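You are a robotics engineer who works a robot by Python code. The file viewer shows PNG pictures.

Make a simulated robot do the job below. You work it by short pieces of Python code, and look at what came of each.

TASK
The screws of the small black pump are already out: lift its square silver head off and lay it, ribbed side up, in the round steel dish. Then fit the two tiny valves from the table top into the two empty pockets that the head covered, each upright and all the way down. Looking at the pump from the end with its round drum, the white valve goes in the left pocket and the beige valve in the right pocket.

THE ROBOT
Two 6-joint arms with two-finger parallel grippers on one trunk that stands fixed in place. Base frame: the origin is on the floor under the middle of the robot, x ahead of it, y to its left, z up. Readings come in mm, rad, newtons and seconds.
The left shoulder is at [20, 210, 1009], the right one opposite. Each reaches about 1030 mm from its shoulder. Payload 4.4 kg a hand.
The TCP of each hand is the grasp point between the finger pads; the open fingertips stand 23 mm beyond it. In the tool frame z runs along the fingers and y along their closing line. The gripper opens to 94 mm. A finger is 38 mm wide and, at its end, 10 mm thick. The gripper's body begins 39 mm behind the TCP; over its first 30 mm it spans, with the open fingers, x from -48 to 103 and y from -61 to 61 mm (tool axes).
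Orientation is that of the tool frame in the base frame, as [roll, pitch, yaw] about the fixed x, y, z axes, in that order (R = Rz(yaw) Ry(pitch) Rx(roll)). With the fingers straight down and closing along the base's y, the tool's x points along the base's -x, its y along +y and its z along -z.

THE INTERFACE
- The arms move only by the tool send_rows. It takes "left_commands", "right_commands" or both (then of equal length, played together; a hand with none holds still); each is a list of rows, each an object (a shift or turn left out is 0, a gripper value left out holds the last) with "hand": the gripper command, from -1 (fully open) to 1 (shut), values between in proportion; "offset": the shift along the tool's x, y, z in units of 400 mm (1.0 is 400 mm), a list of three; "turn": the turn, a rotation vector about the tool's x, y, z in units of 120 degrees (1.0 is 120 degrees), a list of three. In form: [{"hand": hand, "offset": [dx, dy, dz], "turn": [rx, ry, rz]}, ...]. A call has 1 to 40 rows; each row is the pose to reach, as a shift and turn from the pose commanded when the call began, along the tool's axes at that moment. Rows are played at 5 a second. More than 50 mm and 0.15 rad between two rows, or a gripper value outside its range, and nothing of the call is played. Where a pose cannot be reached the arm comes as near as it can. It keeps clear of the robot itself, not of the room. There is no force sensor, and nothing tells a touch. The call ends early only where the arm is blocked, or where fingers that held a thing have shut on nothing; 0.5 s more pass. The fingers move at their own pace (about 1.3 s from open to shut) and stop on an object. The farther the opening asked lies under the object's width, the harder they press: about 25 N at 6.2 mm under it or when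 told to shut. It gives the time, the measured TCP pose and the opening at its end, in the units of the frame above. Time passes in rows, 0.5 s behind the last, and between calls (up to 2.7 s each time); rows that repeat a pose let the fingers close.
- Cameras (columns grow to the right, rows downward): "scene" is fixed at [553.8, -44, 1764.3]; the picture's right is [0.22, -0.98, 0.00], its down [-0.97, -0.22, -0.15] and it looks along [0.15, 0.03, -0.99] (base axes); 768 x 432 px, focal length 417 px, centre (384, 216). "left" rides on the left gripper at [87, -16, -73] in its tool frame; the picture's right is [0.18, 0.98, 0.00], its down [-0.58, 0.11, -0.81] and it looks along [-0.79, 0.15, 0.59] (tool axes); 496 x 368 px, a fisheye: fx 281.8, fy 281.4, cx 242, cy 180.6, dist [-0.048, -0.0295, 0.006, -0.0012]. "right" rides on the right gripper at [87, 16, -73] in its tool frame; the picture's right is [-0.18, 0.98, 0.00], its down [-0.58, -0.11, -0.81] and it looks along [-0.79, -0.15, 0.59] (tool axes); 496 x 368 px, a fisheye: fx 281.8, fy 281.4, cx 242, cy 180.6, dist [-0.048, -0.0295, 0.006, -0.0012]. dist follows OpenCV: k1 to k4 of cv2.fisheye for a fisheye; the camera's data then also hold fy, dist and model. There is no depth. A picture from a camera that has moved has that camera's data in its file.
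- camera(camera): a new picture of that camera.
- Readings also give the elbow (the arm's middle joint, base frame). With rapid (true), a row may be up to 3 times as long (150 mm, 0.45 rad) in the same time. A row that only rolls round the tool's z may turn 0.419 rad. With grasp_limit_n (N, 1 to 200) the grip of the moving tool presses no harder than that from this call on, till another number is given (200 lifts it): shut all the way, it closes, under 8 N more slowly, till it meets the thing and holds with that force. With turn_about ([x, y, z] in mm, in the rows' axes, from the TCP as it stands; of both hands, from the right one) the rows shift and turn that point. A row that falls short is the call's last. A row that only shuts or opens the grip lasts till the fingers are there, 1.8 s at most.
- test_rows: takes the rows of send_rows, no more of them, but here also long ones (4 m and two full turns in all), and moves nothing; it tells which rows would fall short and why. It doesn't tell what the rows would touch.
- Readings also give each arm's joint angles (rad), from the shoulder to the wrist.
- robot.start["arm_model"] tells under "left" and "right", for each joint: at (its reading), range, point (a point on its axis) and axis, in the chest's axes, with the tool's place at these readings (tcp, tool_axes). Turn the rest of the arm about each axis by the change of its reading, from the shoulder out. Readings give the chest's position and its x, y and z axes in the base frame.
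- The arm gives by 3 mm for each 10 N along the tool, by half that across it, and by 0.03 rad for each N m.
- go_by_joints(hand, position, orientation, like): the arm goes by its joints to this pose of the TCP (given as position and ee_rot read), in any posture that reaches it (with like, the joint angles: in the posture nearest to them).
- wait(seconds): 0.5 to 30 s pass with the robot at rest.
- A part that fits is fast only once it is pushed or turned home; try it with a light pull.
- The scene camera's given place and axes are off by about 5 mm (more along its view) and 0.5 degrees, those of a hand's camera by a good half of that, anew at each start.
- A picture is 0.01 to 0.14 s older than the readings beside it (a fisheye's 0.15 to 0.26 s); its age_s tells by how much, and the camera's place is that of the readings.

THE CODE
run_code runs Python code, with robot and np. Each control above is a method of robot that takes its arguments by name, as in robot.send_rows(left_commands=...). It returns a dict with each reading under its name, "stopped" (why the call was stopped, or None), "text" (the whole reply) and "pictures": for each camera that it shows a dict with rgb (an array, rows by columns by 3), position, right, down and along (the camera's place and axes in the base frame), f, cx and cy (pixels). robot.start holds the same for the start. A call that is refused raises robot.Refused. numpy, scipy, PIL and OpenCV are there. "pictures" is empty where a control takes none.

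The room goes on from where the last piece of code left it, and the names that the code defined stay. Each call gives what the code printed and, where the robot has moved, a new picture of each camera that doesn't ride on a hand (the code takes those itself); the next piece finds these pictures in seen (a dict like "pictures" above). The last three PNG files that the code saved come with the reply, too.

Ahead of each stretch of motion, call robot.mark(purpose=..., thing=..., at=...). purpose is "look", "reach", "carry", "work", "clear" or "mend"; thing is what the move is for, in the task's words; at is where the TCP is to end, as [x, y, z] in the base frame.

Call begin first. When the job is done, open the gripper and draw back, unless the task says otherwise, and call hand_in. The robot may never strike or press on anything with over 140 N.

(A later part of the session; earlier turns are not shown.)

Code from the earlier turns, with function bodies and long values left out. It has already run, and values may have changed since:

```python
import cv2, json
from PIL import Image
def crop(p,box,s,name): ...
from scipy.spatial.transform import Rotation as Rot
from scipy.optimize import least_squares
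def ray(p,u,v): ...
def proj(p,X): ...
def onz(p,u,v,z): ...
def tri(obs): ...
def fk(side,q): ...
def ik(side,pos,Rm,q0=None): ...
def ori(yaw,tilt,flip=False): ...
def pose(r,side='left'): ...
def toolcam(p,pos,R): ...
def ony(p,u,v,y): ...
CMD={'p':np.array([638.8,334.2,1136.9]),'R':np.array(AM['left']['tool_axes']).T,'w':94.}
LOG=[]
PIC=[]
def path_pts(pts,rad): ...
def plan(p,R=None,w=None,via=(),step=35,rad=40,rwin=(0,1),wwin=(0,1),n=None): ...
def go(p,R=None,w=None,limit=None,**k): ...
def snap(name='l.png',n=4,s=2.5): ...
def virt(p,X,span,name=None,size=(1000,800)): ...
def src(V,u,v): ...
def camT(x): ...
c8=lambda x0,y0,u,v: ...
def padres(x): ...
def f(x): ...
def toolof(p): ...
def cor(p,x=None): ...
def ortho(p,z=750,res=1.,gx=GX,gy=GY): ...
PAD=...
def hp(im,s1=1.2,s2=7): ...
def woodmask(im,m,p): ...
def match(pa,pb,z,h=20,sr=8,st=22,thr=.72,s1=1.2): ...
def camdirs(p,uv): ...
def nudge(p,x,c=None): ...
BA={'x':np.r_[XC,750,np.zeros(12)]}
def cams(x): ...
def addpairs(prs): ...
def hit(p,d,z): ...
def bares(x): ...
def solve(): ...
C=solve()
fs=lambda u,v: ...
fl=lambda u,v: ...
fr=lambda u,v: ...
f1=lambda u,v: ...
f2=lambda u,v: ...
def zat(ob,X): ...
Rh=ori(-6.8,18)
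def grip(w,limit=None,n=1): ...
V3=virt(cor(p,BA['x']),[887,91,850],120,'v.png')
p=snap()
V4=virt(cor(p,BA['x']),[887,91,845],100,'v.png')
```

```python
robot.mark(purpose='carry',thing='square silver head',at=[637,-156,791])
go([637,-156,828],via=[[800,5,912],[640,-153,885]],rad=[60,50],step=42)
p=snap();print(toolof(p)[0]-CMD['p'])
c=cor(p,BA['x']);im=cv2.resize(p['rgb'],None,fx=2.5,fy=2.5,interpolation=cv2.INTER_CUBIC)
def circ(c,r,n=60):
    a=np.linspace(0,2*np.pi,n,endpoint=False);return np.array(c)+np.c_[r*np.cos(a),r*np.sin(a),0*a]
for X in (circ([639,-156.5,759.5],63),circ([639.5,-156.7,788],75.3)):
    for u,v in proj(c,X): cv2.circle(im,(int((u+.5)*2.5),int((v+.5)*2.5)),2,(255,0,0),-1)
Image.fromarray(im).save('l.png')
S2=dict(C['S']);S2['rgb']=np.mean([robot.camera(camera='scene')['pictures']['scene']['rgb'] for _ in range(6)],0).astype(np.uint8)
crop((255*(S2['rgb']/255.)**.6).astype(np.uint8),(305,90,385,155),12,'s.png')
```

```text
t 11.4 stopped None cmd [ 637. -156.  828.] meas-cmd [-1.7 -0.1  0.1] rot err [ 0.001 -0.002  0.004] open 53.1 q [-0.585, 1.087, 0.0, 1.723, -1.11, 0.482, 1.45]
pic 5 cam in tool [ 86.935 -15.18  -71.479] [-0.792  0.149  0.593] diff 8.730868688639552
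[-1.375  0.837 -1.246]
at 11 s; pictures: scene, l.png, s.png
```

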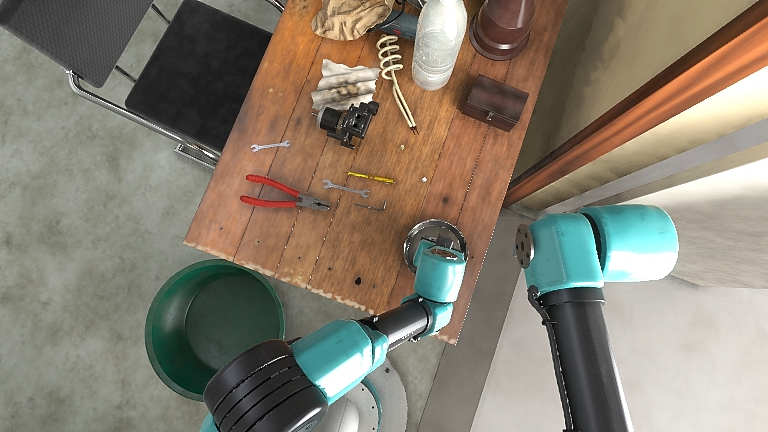

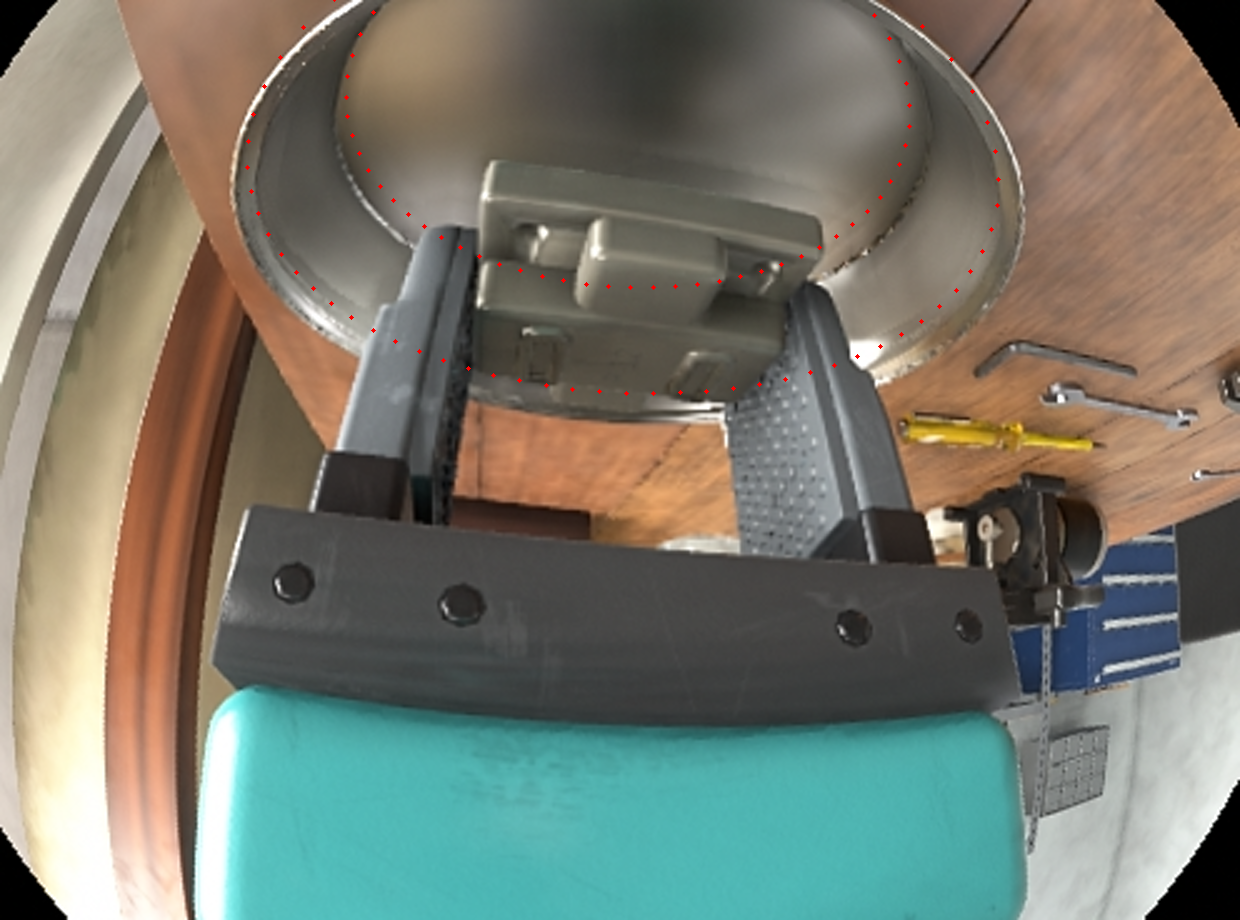

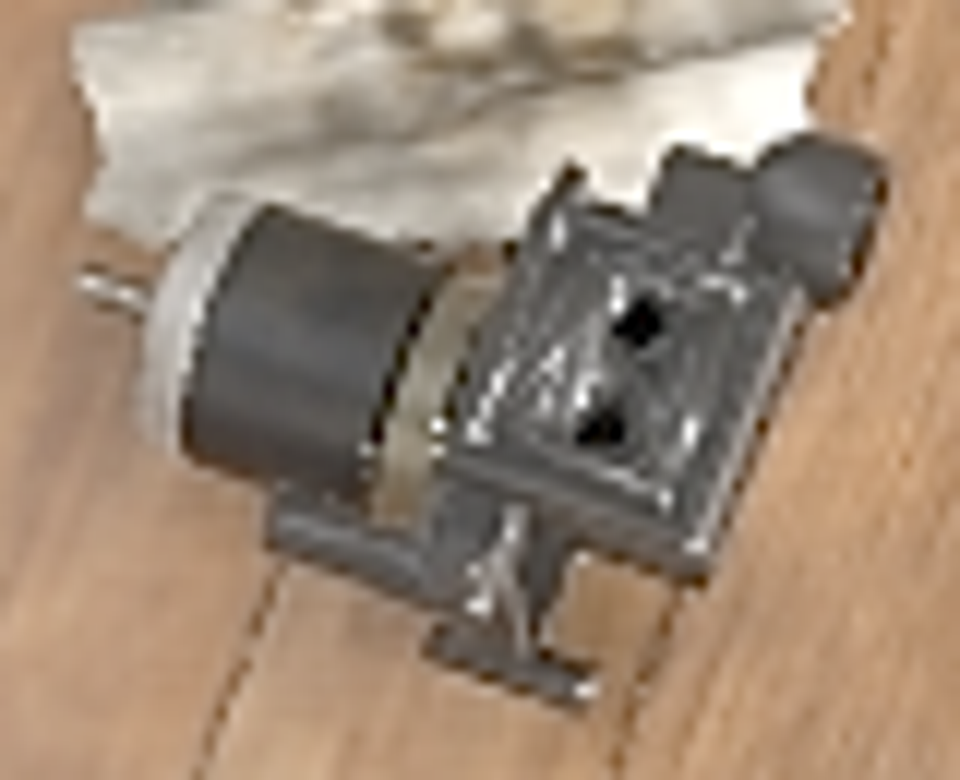

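```python
ps=[robot.camera(camera='left')['pictures']['left'] for _ in range(6)]
print([(q['rgb'].mean().round(1),q['position'].tolist(),q['age_s']) for q in ps],PIC[5]['rgb'].mean())
PIC[5]['rgb']=np.mean([q['rgb'] for q in ps],0).round().astype(np.uint8)
addpairs([('S',3),(0,3),(1,3),(2,3),(3,4),(1,4),(0,4),('S',5),('R',5),(0,5)])
C=solve()
crop(PIC[5],(0,0,496,200),3.5,'l.png')
Image.fromarray(np.hstack([ortho(C[k],759,.4,(660,860),(-100,160))[0] for k in('S',0,5)])).save('o.png')
```

```text
[(np.float64(110.5), [529.4, -159.2, 869.0], 0.211), (np.float64(117.2), [529.4, -159.2, 869.0], 0.211), (np.float64(115.7), [529.4, -159.2, 869.0], 0.211), (np.float64(110.5), [529.4, -159.2, 869.0], 0.211), (np.float64(116.9), [529.4, -159.2, 869.0], 0.211), (np.float64(116.6), [529.4, -159.2, 869.0], 0.211)] 116.35309833742403
('S', 3) 56; (0, 3) 58; (1, 3) 57; (2, 3) 56; (3, 4) 54; (1, 4) 65; (0, 4) 64; ('S', 5) 48; ('R', 5) 30; (0, 5) 47; 
rms 0.4957374216613805 mount [  3.187  -2.46   -1.585   0.001  -0.002   0.003  18.477 -27.572   0.143
 757.616] sd [0.546 0.177 0.611 0.001 0.001 0.001 0.144 0.343 0.254 0.49 ]
S,R [ 3.645 -4.046  4.067 -0.006  0.01   0.009 -2.812 -0.558  2.098  0.005
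 -0.002 -0.   ]
[[ 0.324  0.13  -0.181 -0.001 -0.    -0.   ]
 [ 0.141  0.396 -0.162  0.     0.001 -0.001]
 [-0.054 -0.959 -0.966 -0.    -0.002 -0.001]
 [ 0.344  0.322  0.773  0.    -0.001 -0.   ]]
at 11 s; pictures: l.png, o.png
```

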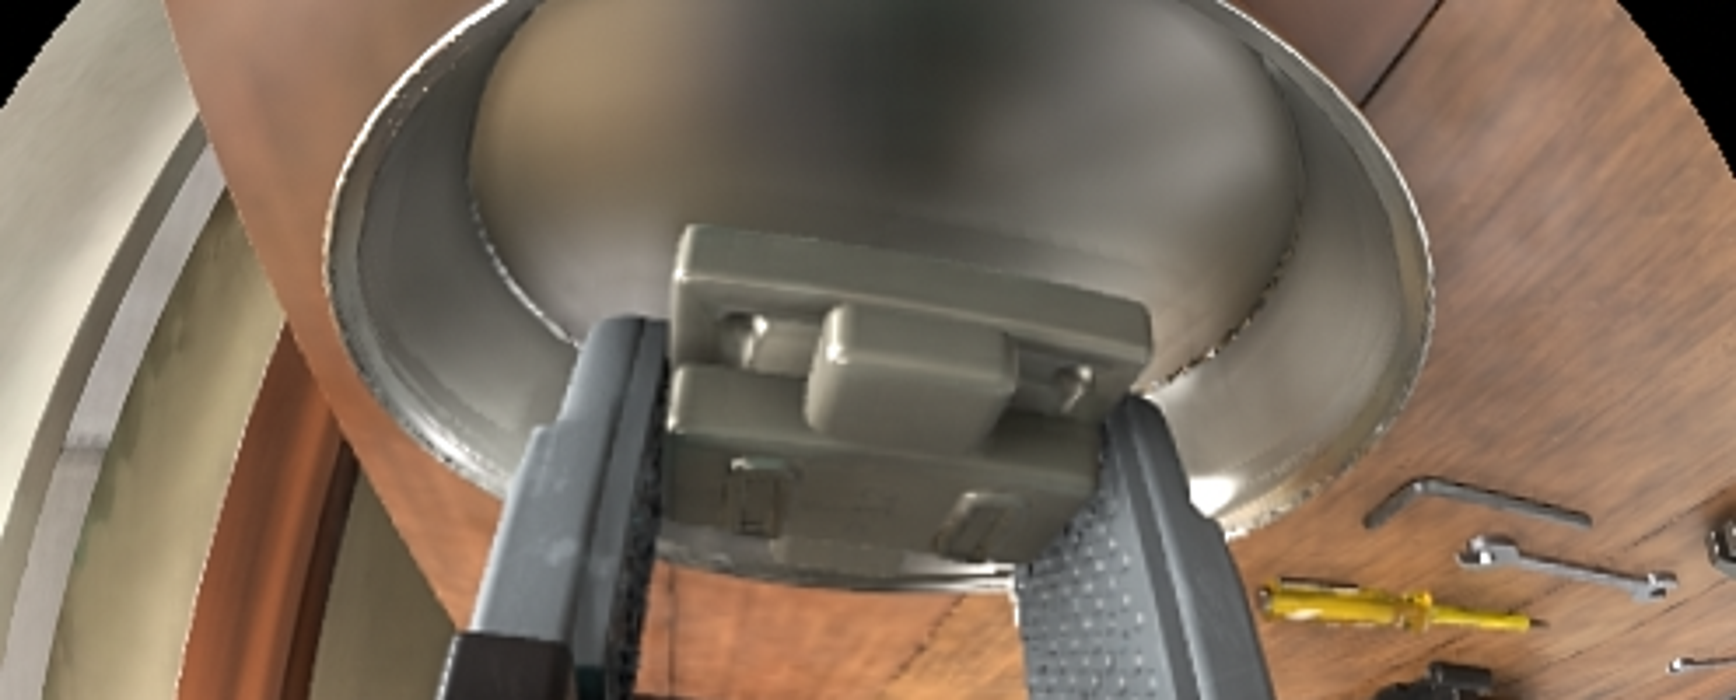

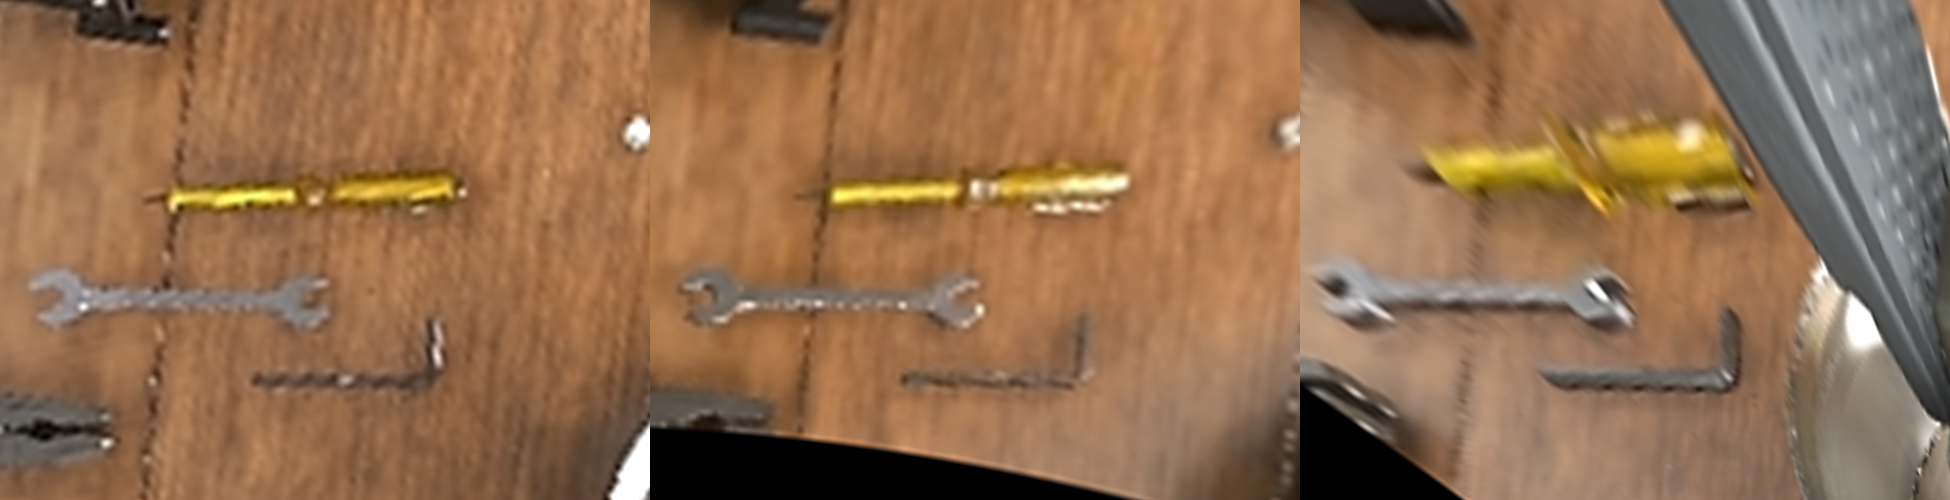

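```python
f5=lambda u,v:(C[5],u/3.5-.5,v/3.5-.5);fd=lambda u,v:(C['S'],395+u/11-.5,210+v/11-.5)
def fitc(obs,x0,wts):
    def f(x): return np.array([(np.linalg.norm(onz(*o,x[2])[:2]-x[:2])-x[3])/w for o,w in zip(obs,wts)])
    s=least_squares(f,x0);return s.x,np.sqrt(np.diag(np.linalg.inv(s.jac.T@s.jac))),s.fun
o5=[f5(*q) for q in [(543,2),(490,75),(468,165),(485,238),(522,295),(570,342),(1170,384),(1230,340),(1278,280),(1305,190),(1292,110),(1262,58)]]
os_=[fd(*q) for q in [(147,450),(440,178),(722,460),(435,750),(230,255),(640,262),(640,668),(230,665)]]
print(fitc(o5+os_,[639,-156,760,63],[.5]*len(o5)+[1.5]*len(os_)))
o5=[f5(*q) for q in [(500,0),(400,75),(340,170),(323,270),(360,385),(430,460),(500,502),(700,570),(850,590),(1000,590),(1250,535),(1370,450),(1435,300),(1400,165),(1320,65),(1230,0)]]
os_=[fd(*q) for q in [(97,440),(450,97),(805,460),(455,812),(200,205),(700,205),(700,700),(200,700)]]
print(fitc(o5+os_,[639,-156,790,75],[.5]*len(o5)+[1.5]*len(os_)))
def tool(i):
    d=BA['x'][22+6*i:28+6*i];p,R=PIC[i]['tp'];return p+d[:3],Rot.from_rotvec(d[3:]).as_matrix()@R
for i in range(len(PIC)): print(i,tool(i)[0]-PIC[i]['log']['cp'],Rot.from_matrix(tool(i)[1]@PIC[i]['log']['cR'].T).as_rotvec())
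```

```text
(array([ 636.656, -154.817,  771.075,   62.859]), array([0.642, 0.162, 0.614, 0.378]), array([-0.2  , -0.167,  0.189, -0.176, -0.511,  0.452,  0.724, -0.556,
       -0.825,  0.236,  1.003,  0.472, -1.09 , -0.43 ,  0.585, -0.702,
       -0.47 ,  0.81 ,  0.142, -0.764]))
(array([ 637.319, -155.35 ,  799.463,   75.032]), array([0.588, 0.171, 0.378, 0.398]), array([-1.121, -0.051, -0.548, -0.865,  0.548,  2.158,  1.03 , -0.759,
       -1.621, -0.872,  1.772, -0.359,  0.03 ,  0.566,  0.644,  0.206,
       -0.587,  0.46 ,  0.195, -0.099, -0.801,  0.437, -1.172, -0.713]))
0 [ 0.683  0.493 -0.636] [-0.001  0.001  0.   ]
1 [-3.25  -0.74   0.322] [-0.001  0.004  0.003]
2 [-0.909  0.25  -2.05 ] [-0.001  0.001 -0.   ]
3 [-0.565  0.086 -1.139] [-0.001 -0.001  0.003]
4 [-0.618 -0.453 -1.829] [-0.     0.001  0.004]
5 [-1.031  1.16  -0.473] [ 0.001 -0.001  0.003]
at 11 s; pictures: none, as the robot has not moved
```

```python
robot.mark(purpose='carry',thing='square silver head',at=[636,-156,801])
go([636,-156,801],step=8)
p=snap();print(toolof(p)[0]-CMD['p'])
addpairs([('S',6),(0,6),(5,6),('R',6)]);C=solve();print(tool(6)[0]-CMD['p'],Rot.from_matrix(tool(6)[1]@CMD['R'].T).as_rotvec())
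Image.fromarray(np.vstack([cv2.resize(PIC[i]['rgb'][50:180,150:370],None,fx=4,fy=4,interpolation=cv2.INTER_CUBIC) for i in (5,6)])).save('a.png')
```

```text
t 13.1 stopped None cmd [ 636. -156.  801.] meas-cmd [ 0.2 -1.5  0.3] rot err [ 0.002 -0.001  0.002] open 53.1 q [-0.565, 1.126, 0.0, 1.724, -1.197, 0.459, 1.527]
pic 6 cam in tool [ 87.118 -15.263 -72.285] [-0.792  0.15   0.592] diff 10.180607906732117
[ 0.14  -0.548 -0.216]
('S', 6) 10; (0, 6) 15; (5, 6) 20; ('R', 6) 14; 
rms 0.5194223493319806 mount [  3.187  -2.545  -1.615   0.001  -0.002   0.002  18.478 -27.588   0.159
 757.634] sd [0.544 0.168 0.606 0.001 0.001 0.001 0.144 0.34  0.253 0.469]
S,R [ 3.634 -3.977  4.175 -0.006  0.01   0.01  -2.567 -0.795  2.15   0.005
 -0.002  0.   ]
[[ 0.177  0.379 -0.147  0.     0.    -0.001]
 [-0.014 -0.979 -0.947 -0.    -0.002 -0.001]
 [ 0.437  0.237  0.79   0.    -0.001 -0.001]
 [-0.199  0.263 -0.118  0.001  0.     0.001]]
[-0.059 -0.285 -0.333] [0.002 0.001 0.004]
at 13 s; pictures: scene, l.png, a.png
```

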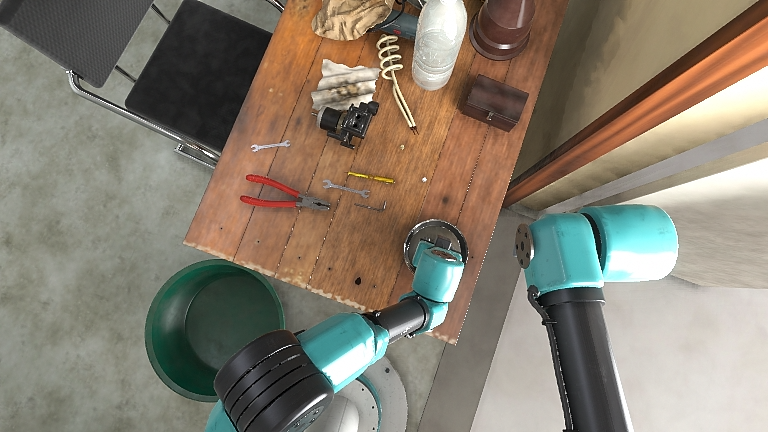

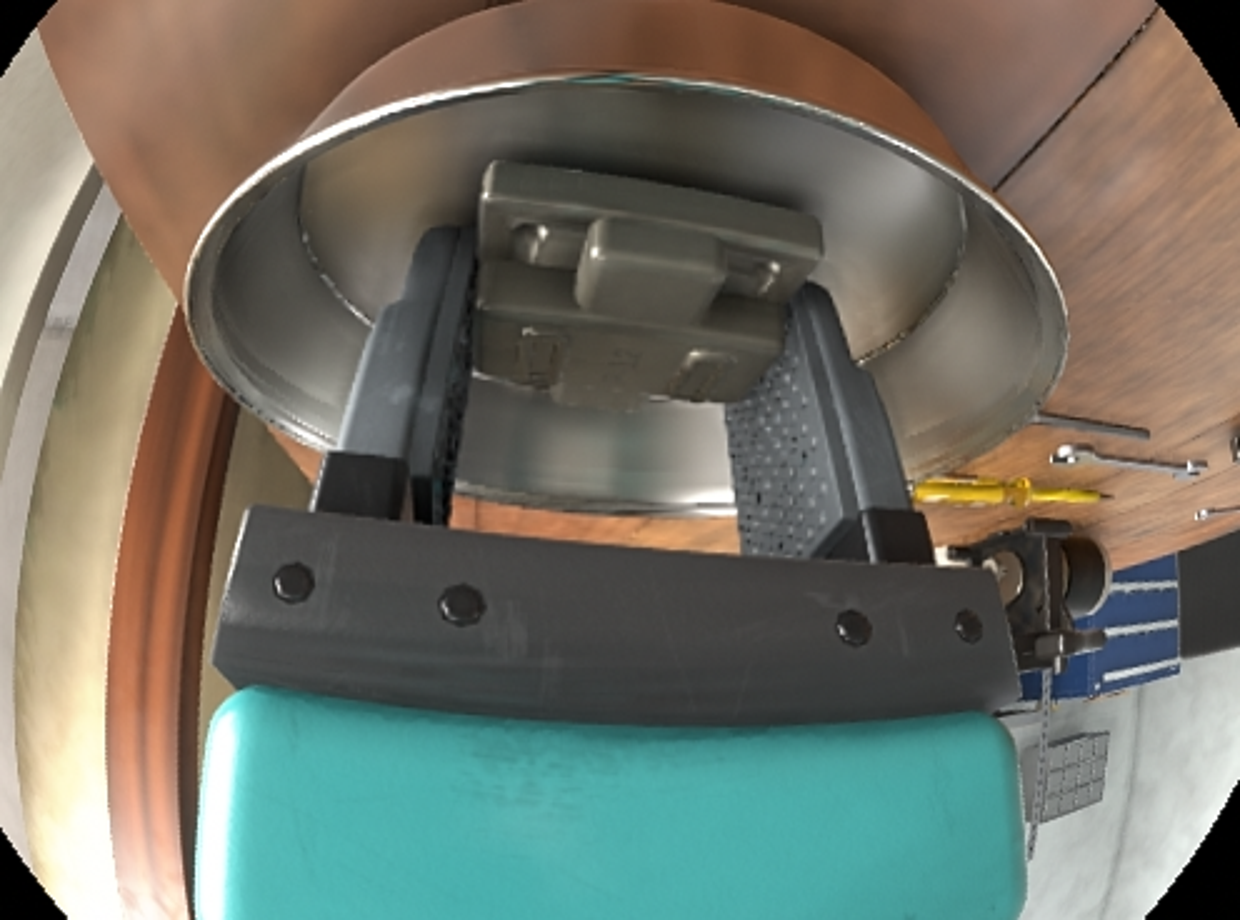

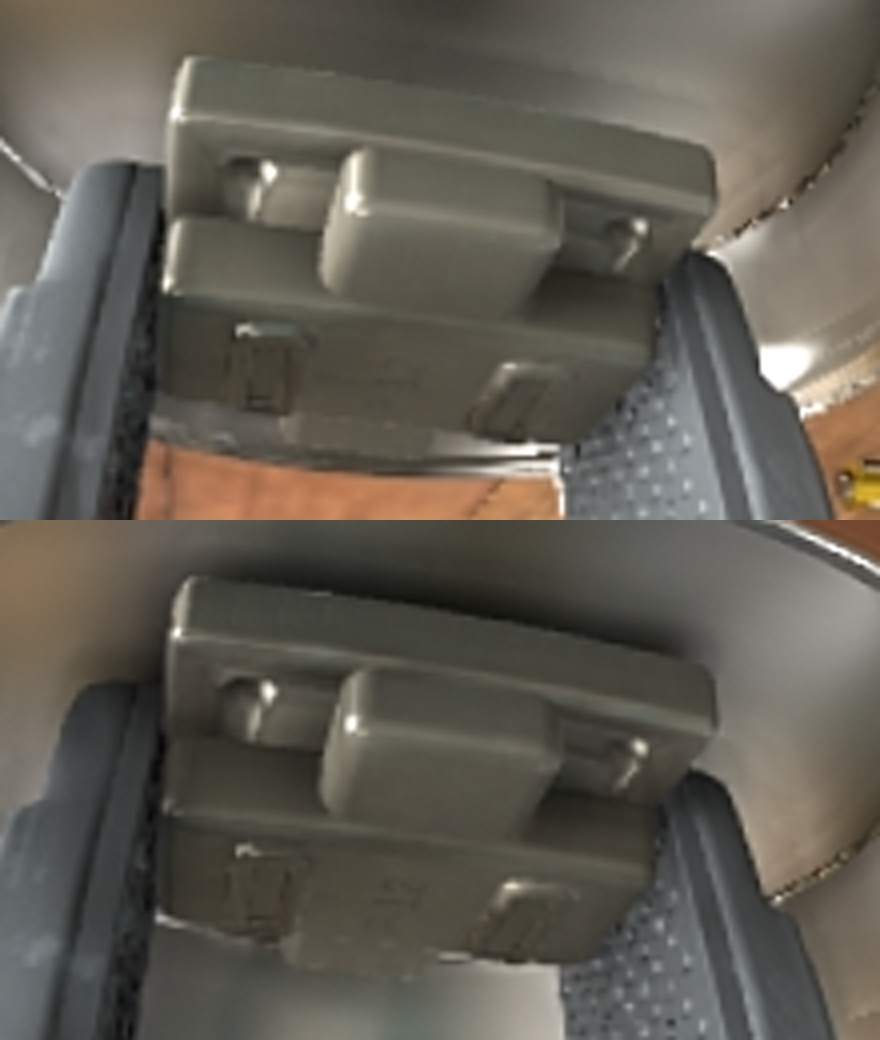

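```python
f5=lambda u,v:(C[5],u/3.5-.5,v/3.5-.5);f6=lambda u,v:(C[6],u/2.5-.5,v/2.5-.5)
o5=[f5(*q) for q in [(543,2),(490,75),(468,165),(485,238),(522,295),(570,342),(1170,384),(1230,340),(1278,280),(1305,190),(1292,110),(1262,58)]]+[f6(*q) for q in [(303,172),(299,215),(325,280),(368,324),(480,377),(862,360),(915,325),(955,275),(967,220)]]
os_=[fd(*q) for q in [(147,450),(440,178),(722,460),(435,750),(230,255),(640,262),(640,668),(230,665)]]
print(fitc(o5+os_,[639,-156,760,63],[.5]*len(o5)+[1.5]*len(os_)))
f3=lambda u,v:(C[3],*src(V3,u,v));f4=lambda u,v:(C[4],*src(V4,u,v))
print('head bottom r',tri([f1(757,613),f2(722,660),f3(722,612)]))
print('head bottom l',tri([f1(238,568),f2(197,597),f3(205,553)]))
print('post',tri([f1(310,710),f2(243,746),f3(236,676),f4(193,742)]))
print('plate corner',tri([f1(762,763),f3(724,783)]))
print('pocket near',[onz(*f4(*q),845) for q in [(414,462),(534,472),(470,518),(477,410),(508,358)]])
print('scene',onz(*fs(603,422),845),onz(*fs(640,318),845))
Vb=virt(C[3],[874.4,-23,764],45,'v.png',(800,800))
```

```text
(array([ 637.025, -155.21 ,  770.765,   63.01 ]), array([0.553, 0.124, 0.416, 0.318]), array([-0.636, -0.667, -0.336, -0.672, -0.937,  0.135,  1.495,  0.233,
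       -0.066,  0.896,  1.548,  0.928,  0.208,  0.399,  0.344,  1.286,
        0.621, -1.526, -1.712, -0.668, -0.012, -0.996, -0.644,  0.324,
       -0.662, -0.516,  0.515,  0.02 , -0.631]))
head bottom r (array([855.029,  68.19 , 846.482]), [[0.0, -0.1], [0.1, 0.2], [-0.2, -0.0]])
head bottom l (array([859.702, 119.654, 847.72 ]), [[0.4, -0.3], [-0.8, -0.1], [0.2, 0.5]])
post (array([841.111, 111.017, 849.74 ]), [[0.4, 0.3], [-0.1, 0.5], [-0.5, 0.2], [0.0, -1.0]])
plate corner (array([852.706,  65.995, 825.181]), [[0.2, 0.0], [-0.3, -0.1]])
pocket near [array([877.178,  97.633, 845.   ]), array([876.46 ,  86.207, 845.   ]), array([870.286,  91.848, 845.   ]), array([884.649,  92.111, 845.   ]), array([892.497,  89.44 , 845.   ])]
scene [874.925  91.601 845.   ] [896.841  89.601 845.   ]
at 13 s; pictures: v.png
```

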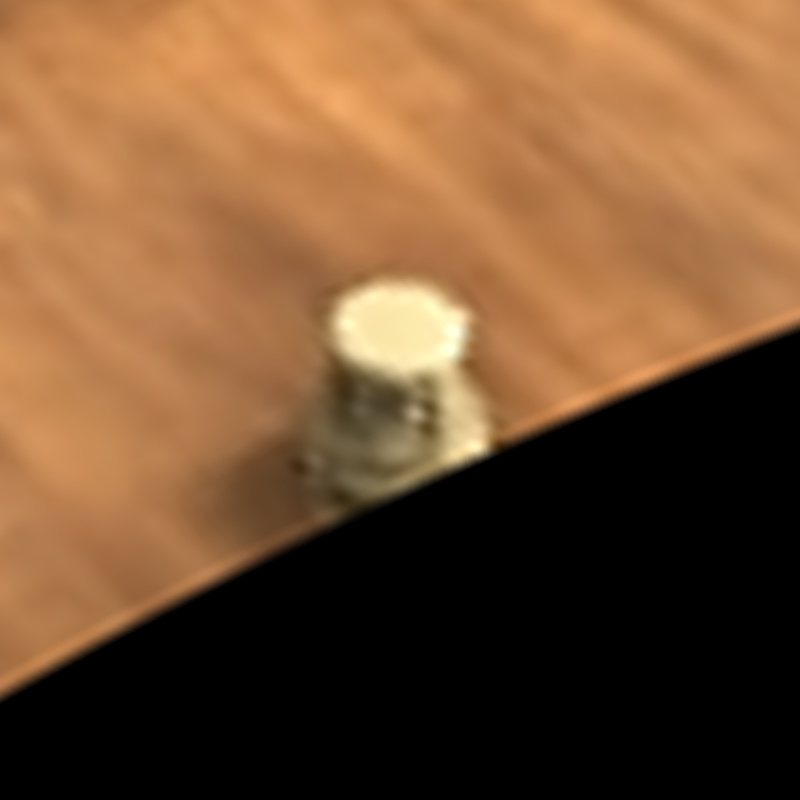

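```python
robot.mark(purpose='clear',thing='square silver head',at=[636,-156,801])
grip(66)
robot.mark(purpose='reach',thing='beige valve',at=[880,-24,790])
go([858,-21,826],w=24,via=[[636,-156,868],[790,-50,860]],rad=[30,50],step=38,wwin=(.3,.85))
p=snap();print(toolof(p)[0]-CMD['p'])
V7=virt(cor(p,BA['x']),[874.4,-23,764],40,'v.png',(800,800))
```

```text
t 13.6 None meas-cmd [-1.3  0.4  0.3] rot err [0.    0.    0.003] open 66.1
t 16.8 stopped None cmd [858. -21. 826.] meas-cmd [-0.3  0.3 -2.6] rot err [ 0.002  0.004 -0.001] open 23.2 q [-0.332, 1.34, 0.0, 0.869, -0.552, 0.803, 0.518]
pic 7 cam in tool [ 86.567 -17.191 -72.594] [-0.793  0.15   0.591] diff 8.730342741935484
[-0.123 -0.662 -2.554]
at 17 s; pictures: scene, l.png, v.png
```

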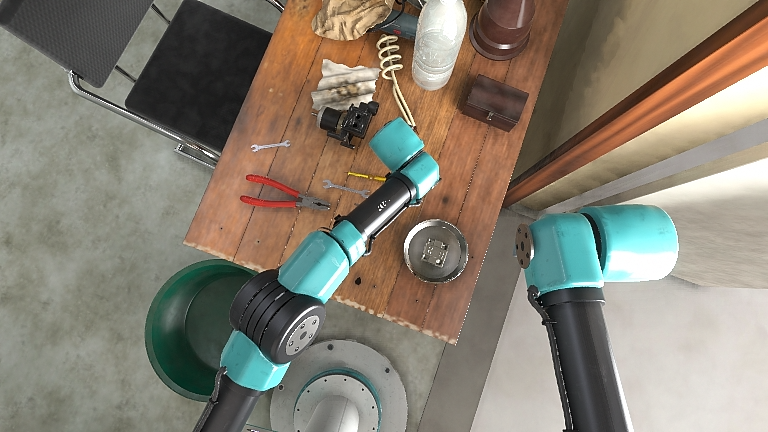

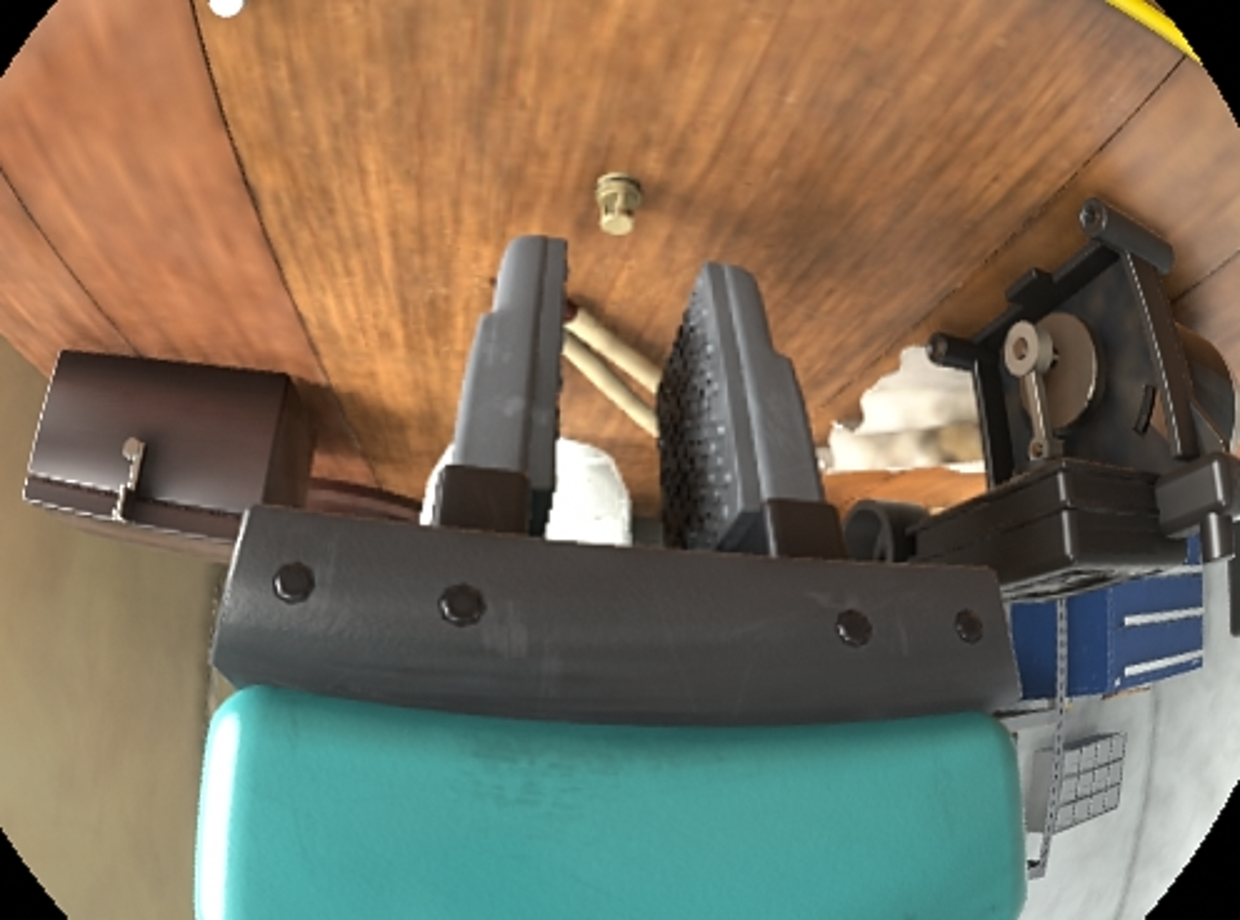

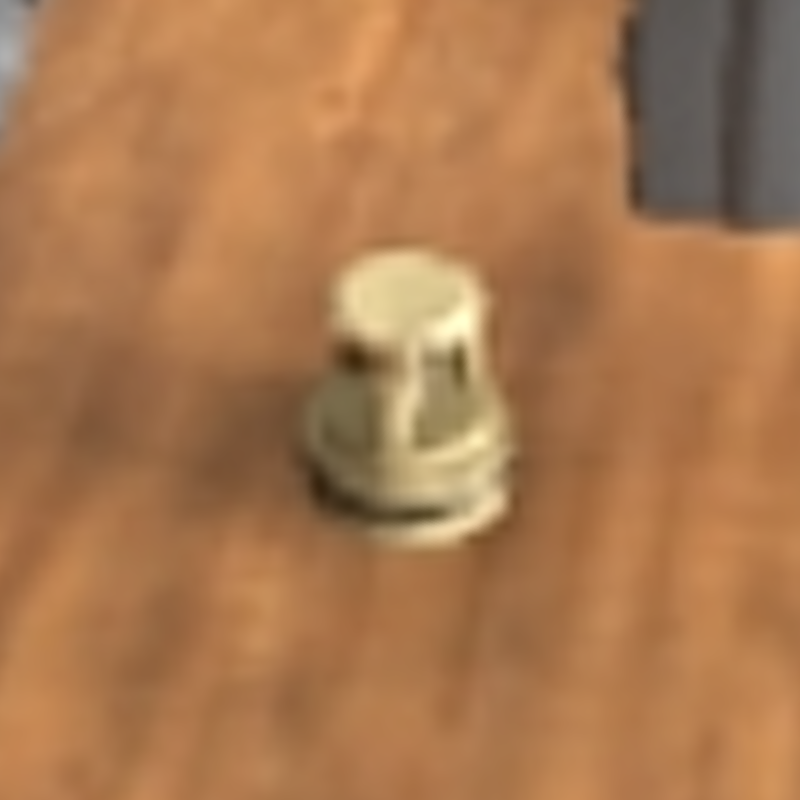

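```python
addpairs([('S',7),(0,7),(3,7),(2,7),('R',7)]);C=solve();print(tool(7)[0]-CMD['p'],Rot.from_matrix(tool(7)[1]@CMD['R'].T).as_rotvec())
zt=BA['x'][9]
f7=lambda u,v:(C[7],*src(V7,u,v));fb=lambda u,v:(C[3],*src(Vb,u,v))
top,e=tri([f7(407,293),fb(398,326)]);print('top',top,e)
print('cap',[onz(*f7(*q),top[2]) for q in [(332,300),(484,300)]])
print('base',[onz(*f7(*q),zt+3) for q in [(304,450),(513,450)]],onz(*f7(408,549),zt))
print('white top',onz(C[7],226/2.5-.5,3/2.5-.5,top[2]))
crop(PIC[7],(195,85,315,215),8,'a.png')
g=dict(C[4]);g['rgb']=(255*(PIC[4]['rgb']/255.)**.5).astype(np.uint8);V4b=virt(g,[880,91,845],40,'v.png')
```

```text
('S', 7) 51; (0, 7) 48; (3, 7) 15; (2, 7) 14; ('R', 7) 28; 
rms 0.5089278083439652 mount [  3.117  -2.549  -1.56    0.001  -0.002   0.002  18.465 -27.558   0.133
 757.694] sd [0.539 0.165 0.601 0.001 0.001 0.001 0.143 0.338 0.251 0.459]
S,R [ 4.16  -3.974  4.174 -0.006  0.011  0.01  -2.725 -0.472  2.359  0.005
 -0.002  0.   ]
[[-0.026 -0.977 -0.874 -0.    -0.002 -0.001]
 [ 0.472  0.272  0.884  0.    -0.002 -0.001]
 [-0.172  0.286 -0.03   0.001  0.     0.001]
 [-0.026 -0.054 -0.444 -0.001  0.     0.   ]]
[-0.15  -0.716 -2.998] [ 0.001  0.005 -0.   ]
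top [874.933 -23.315 769.651] [[0.2, -0.2], [-0.1, 0.2]]
cap [array([874.485, -19.745, 769.651]), array([874.753, -27.166, 769.651])]
base [array([873.709, -18.259, 760.694]), array([874.089, -28.789, 760.694])] [869.773 -23.643 757.694]
white top [806.195 -95.446 769.651]
at 17 s; pictures: a.png, v.png
```

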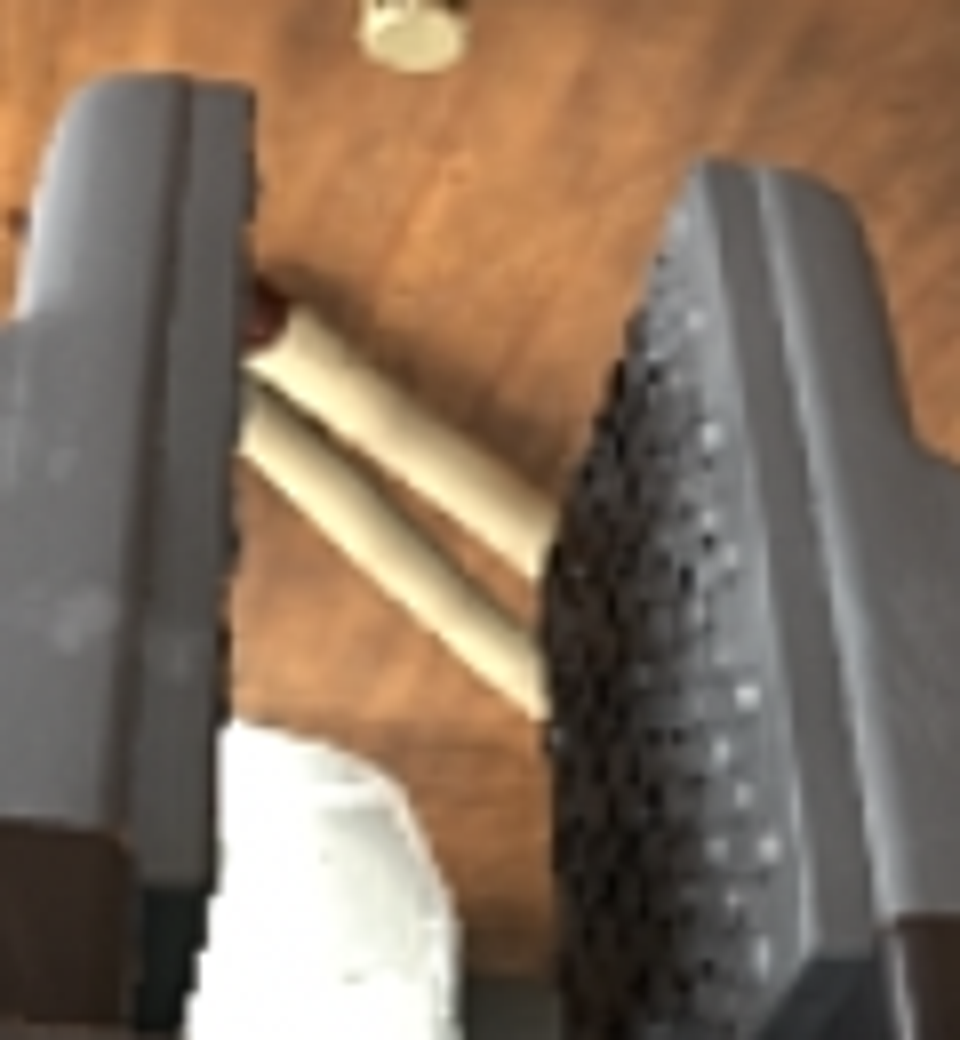

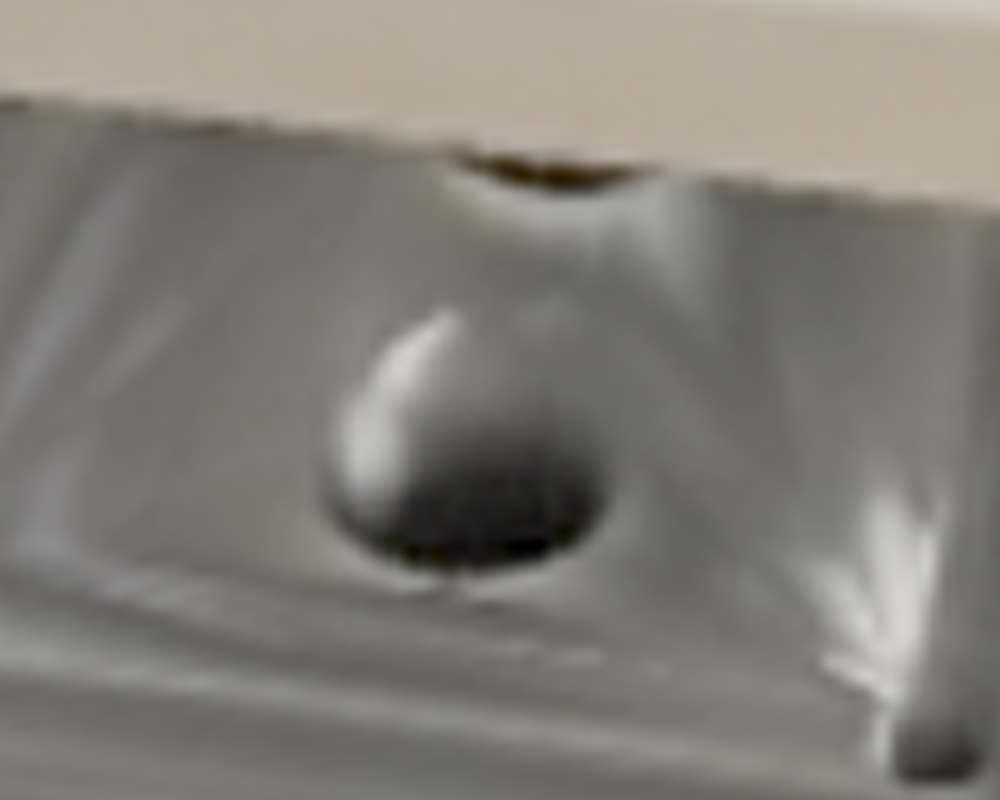

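```python
PAD+=[(23.2,1,1,1,*c8(195,85,700,156)),(23.2,1,-1,1,*c8(195,85,540,575)),(23.2,1,1,0,*c8(195,85,808,955)),(23.2,-1,1,1,*c8(195,85,254,86)),(23.2,-1,1,0,*c8(195,85,212,893))]
print(padres(BA['x'])[-10:]);C=solve()
COR=np.array([18.5,0,23.])
def tcp_for(corner,R): return np.array(corner,float)-R@COR
def fwd(R): v=np.cross(R[:,1],[0,0,1.]);return v/np.linalg.norm(v)
VB=np.array([874.8,-23.4,757.7])
t=tcp_for(VB-4*fwd(Rh)+[0,0,6.5],Rh);print(t)
robot.mark(purpose='reach',thing='beige valve',at=t.round(1).tolist())
go(t+[0,0,4],w=18,via=[t+[0,0,20]],rad=14,step=10)
p=snap();print(toolof(p)[0]-CMD['p'])
addpairs([(0,8),(7,8),(3,8)]);C=solve()
def rep(i):
    tp,tR=tool(i);print('true-cmd',tp-PIC[i]['log']['cp'],Rot.from_matrix(tR@PIC[i]['log']['cR'].T).as_rotvec(),'corner',tp+tR@COR)
rep(8)
V8=virt(C[8],VB+[0,0,8],40,'v.png')
```

```text
[-1.12  -0.656 -0.553  0.734 -0.534 -1.243  1.387 -0.152  0.867 -0.61 ]
rms 0.5125063162316874 mount [  3.813  -2.699  -2.342   0.001  -0.002   0.002  18.53  -28.015   0.488
 758.231] sd [0.327 0.13  0.366 0.001 0.001 0.001 0.115 0.228 0.128 0.323]
S,R [ 3.576 -4.367  4.725 -0.006  0.011  0.01  -3.514 -0.597  2.765  0.005
 -0.002  0.   ]
[[-0.015 -0.987 -0.857 -0.    -0.002 -0.001]
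 [ 0.505  0.276  0.888  0.    -0.002 -0.001]
 [-0.149  0.297 -0.021  0.001  0.     0.001]
 [-0.016 -0.07  -0.438 -0.001  0.     0.   ]]
[881.242 -24.168 791.791]
t 18.5 stopped None cmd [881.242 -24.168 795.791] meas-cmd [1.058 2.168 0.209] rot err [ 0.004  0.004 -0.001] open 19.9 q [-0.316, 1.496, 0.0, 0.581, -0.492, 0.911, 0.415]
pic 8 cam in tool [ 88.161 -18.309 -71.779] [-0.793  0.146  0.591] diff 3.8890288978494625
[-0.142 -0.194 -1.012]
(0, 8) 26; (7, 8) 31; (3, 8) 15; 
rms 0.5096918291276789 mount [  3.801  -2.663  -2.362   0.001  -0.002   0.003  18.528 -28.024   0.485
 758.031] sd [0.327 0.128 0.365 0.001 0.001 0.001 0.115 0.228 0.128 0.314]
S,R [ 3.98  -4.566  5.02  -0.006  0.011  0.009 -3.692 -0.738  2.679  0.005
 -0.002 -0.   ]
[[ 0.378  0.147  0.75   0.    -0.002 -0.001]
 [-0.242  0.193 -0.146  0.001  0.     0.001]
 [-0.013 -0.205 -0.64  -0.001  0.     0.   ]
 [ 0.254  0.672  0.957 -0.     0.     0.001]]
true-cmd [ 0.112  0.477 -0.055] [ 0.001  0.004 -0.002] corner [870.824 -22.388 768.192]
at 19 s; pictures: scene, l.png, v.png
```

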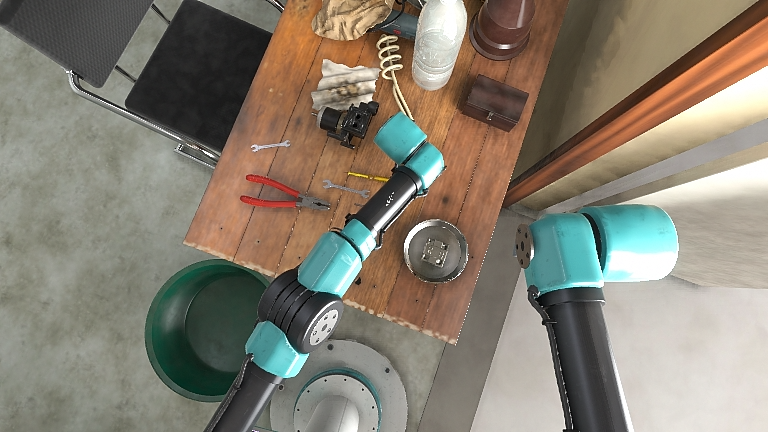

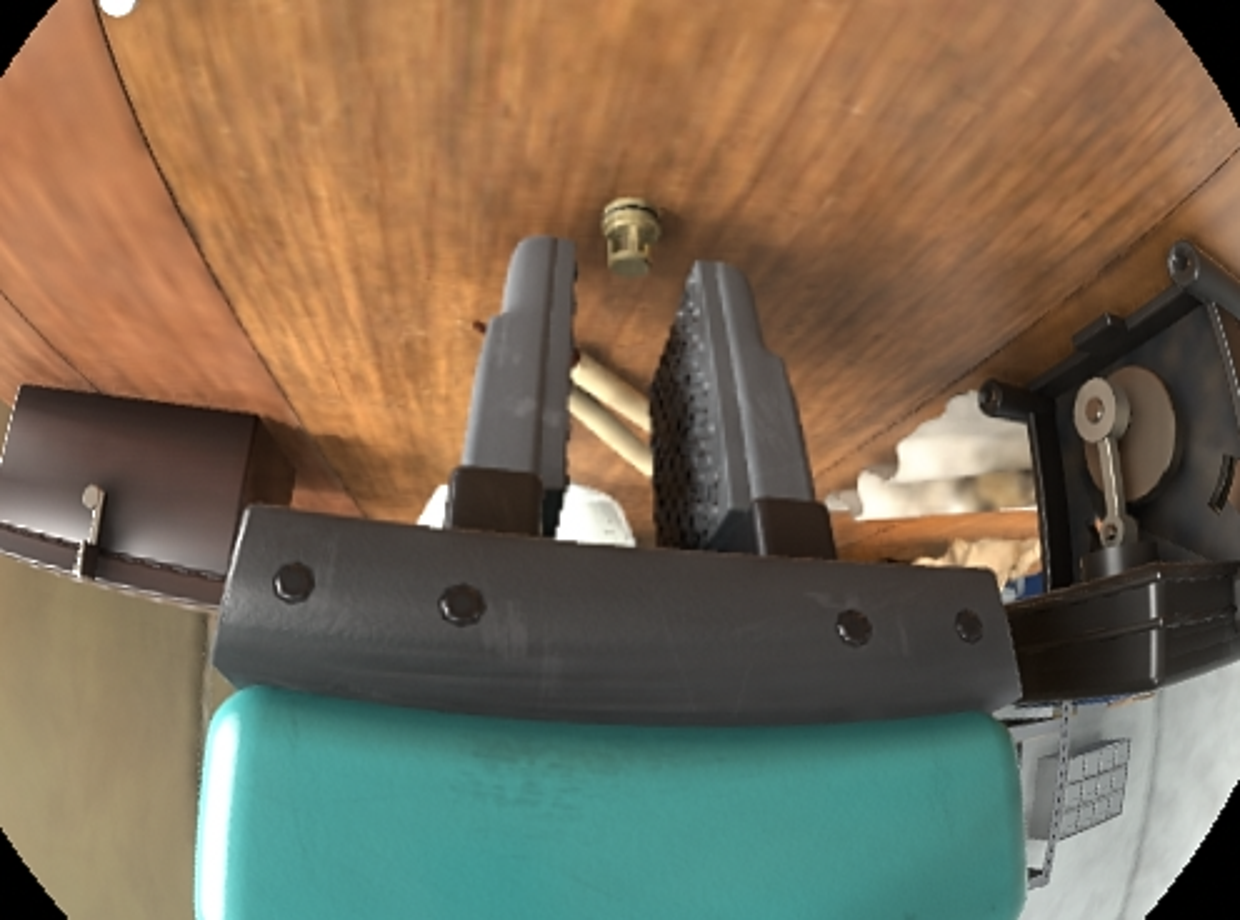

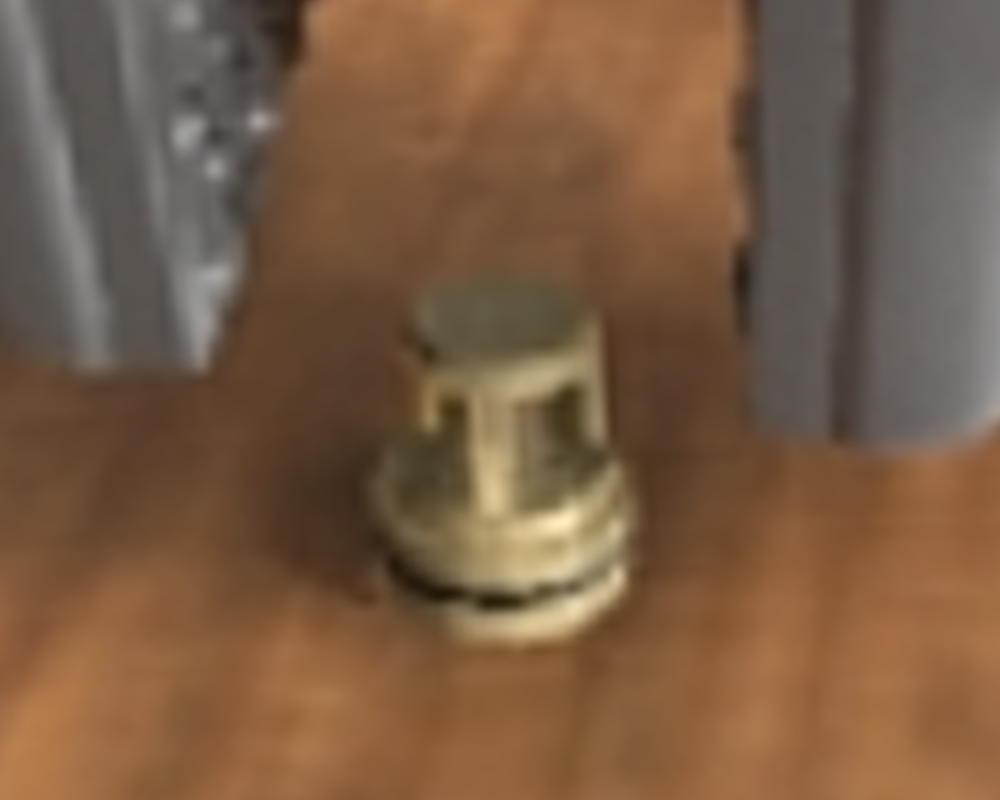

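```python
zt=BA['x'][9]
f8=lambda u,v:(C[8],*src(V8,u,v))
top,e=tri([f7(407,293),fb(398,326),f8(505,318)]);print('top',top,e)
print('base',[onz(*f8(*q),zt+4) for q in [(368,495),(638,508)]],onz(*f8(505,648),zt),onz(*f7(408,549),zt))
tp,tR=tool(8);print('top in tool',tR.T@(top-tp))
def over(V,curves,name,col=(255,0,0)):
    im=V['rgb'].copy()
    for X in curves:
        for u,v in proj(V,X): cv2.circle(im,(int(round(u)),int(round(v))),2,col,-1)
    Image.fromarray(im).save(name)
def vmodel(b,R=np.eye(3)):
    return [b+circ([0,0,z],r,36)@R.T for z,r in((0,5.1),(4.5,5.25),(12,3.8))]
b=np.r_[top[:2],zt]
over(V8,vmodel(b)+[np.array([tp+tR@[18.5,s*10.4,23] for s in(-1,1)])],'v.png')
```

```text
top [874.017 -23.56  770.041] [[0.1, -0.2], [-0.2, 0.3], [0.2, -0.2]]
base [array([873.062, -18.171, 762.031]), array([872.807, -29.051, 762.031])] [868.575 -23.95  758.031] [868.85  -23.853 758.031]
top in tool [14.782 -0.777 22.248]
at 19 s; pictures: v.png
```

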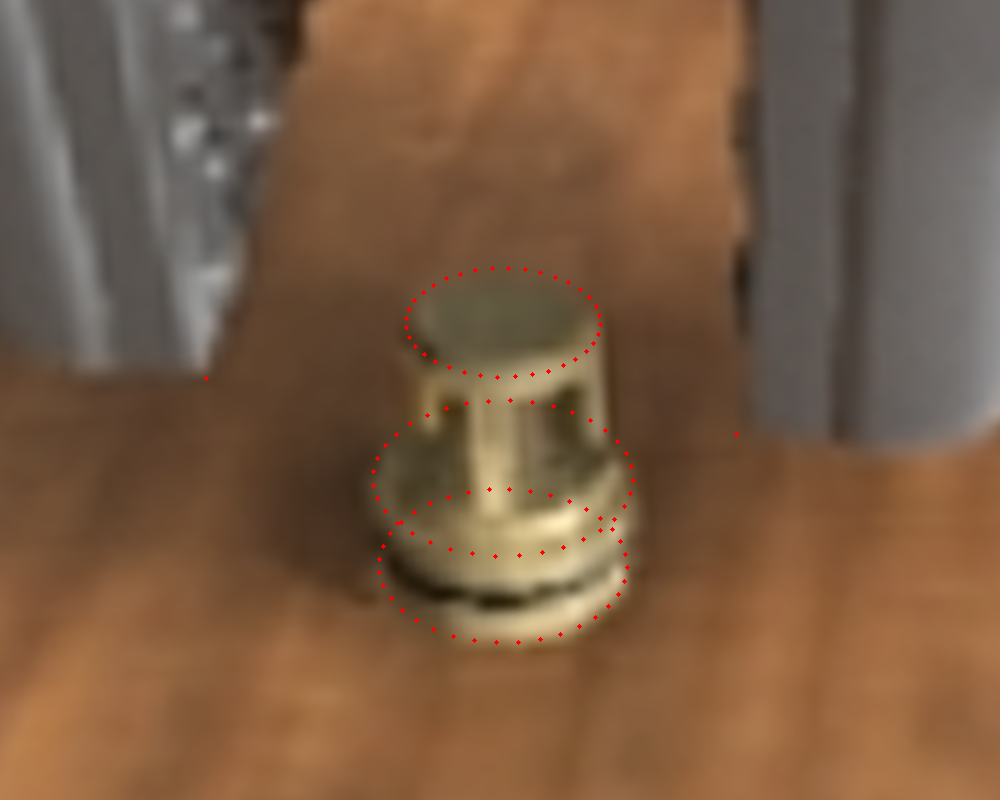

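```python
t=CMD['p']+[-.8,-.35,-3.6]
robot.mark(purpose='reach',thing='beige valve',at=t.round(1).tolist())
go(t,w=14,n=3)
grip(0,10)
p=snap();addpairs([(0,9),(7,9),(8,9)]);C=solve();rep(9)
V9=virt(C[9],b+[0,0,8],40,'v.png');over(V9,vmodel(b),'w.png')
```

```text
t 19.3 stopped None cmd [880.442 -24.518 792.191] meas-cmd [-0.642  0.018 -0.791] rot err [ 0.004  0.004 -0.001] open 15.5 q [-0.316, 1.499, 0.0, 0.583, -0.496, 0.908, 0.419]
t 20.3 None meas-cmd [-0.642  0.018 -0.491] rot err [ 0.004  0.004 -0.001] open 7.9
pic 9 cam in tool [ 86.207 -16.159 -71.46 ] [-0.793  0.147  0.591] diff 1.6961872516362786
(0, 9) 41; (7, 9) 38; (8, 9) 44; 
rms 0.5133824091533552 mount [  3.791  -2.69   -2.33    0.001  -0.002   0.002  18.526 -28.008   0.481
 758.105] sd [0.326 0.127 0.364 0.001 0.001 0.001 0.115 0.228 0.128 0.307]
S,R [ 3.785 -4.393  4.767 -0.006  0.011  0.01  -3.593 -0.593  2.678  0.005
 -0.002  0.   ]
[[-0.186  0.262 -0.096  0.001  0.     0.001]
 [ 0.023 -0.063 -0.581 -0.001  0.001 -0.   ]
 [ 0.263  0.809  1.045 -0.     0.     0.001]
 [-0.12  -0.725 -0.36   0.    -0.001  0.   ]]
true-cmd [ 0.218 -1.037 -1.812] [ 0.001  0.004 -0.002] corner [870.142 -24.256 762.83 ]
at 20 s; pictures: scene, l.png, v.png, w.png
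```

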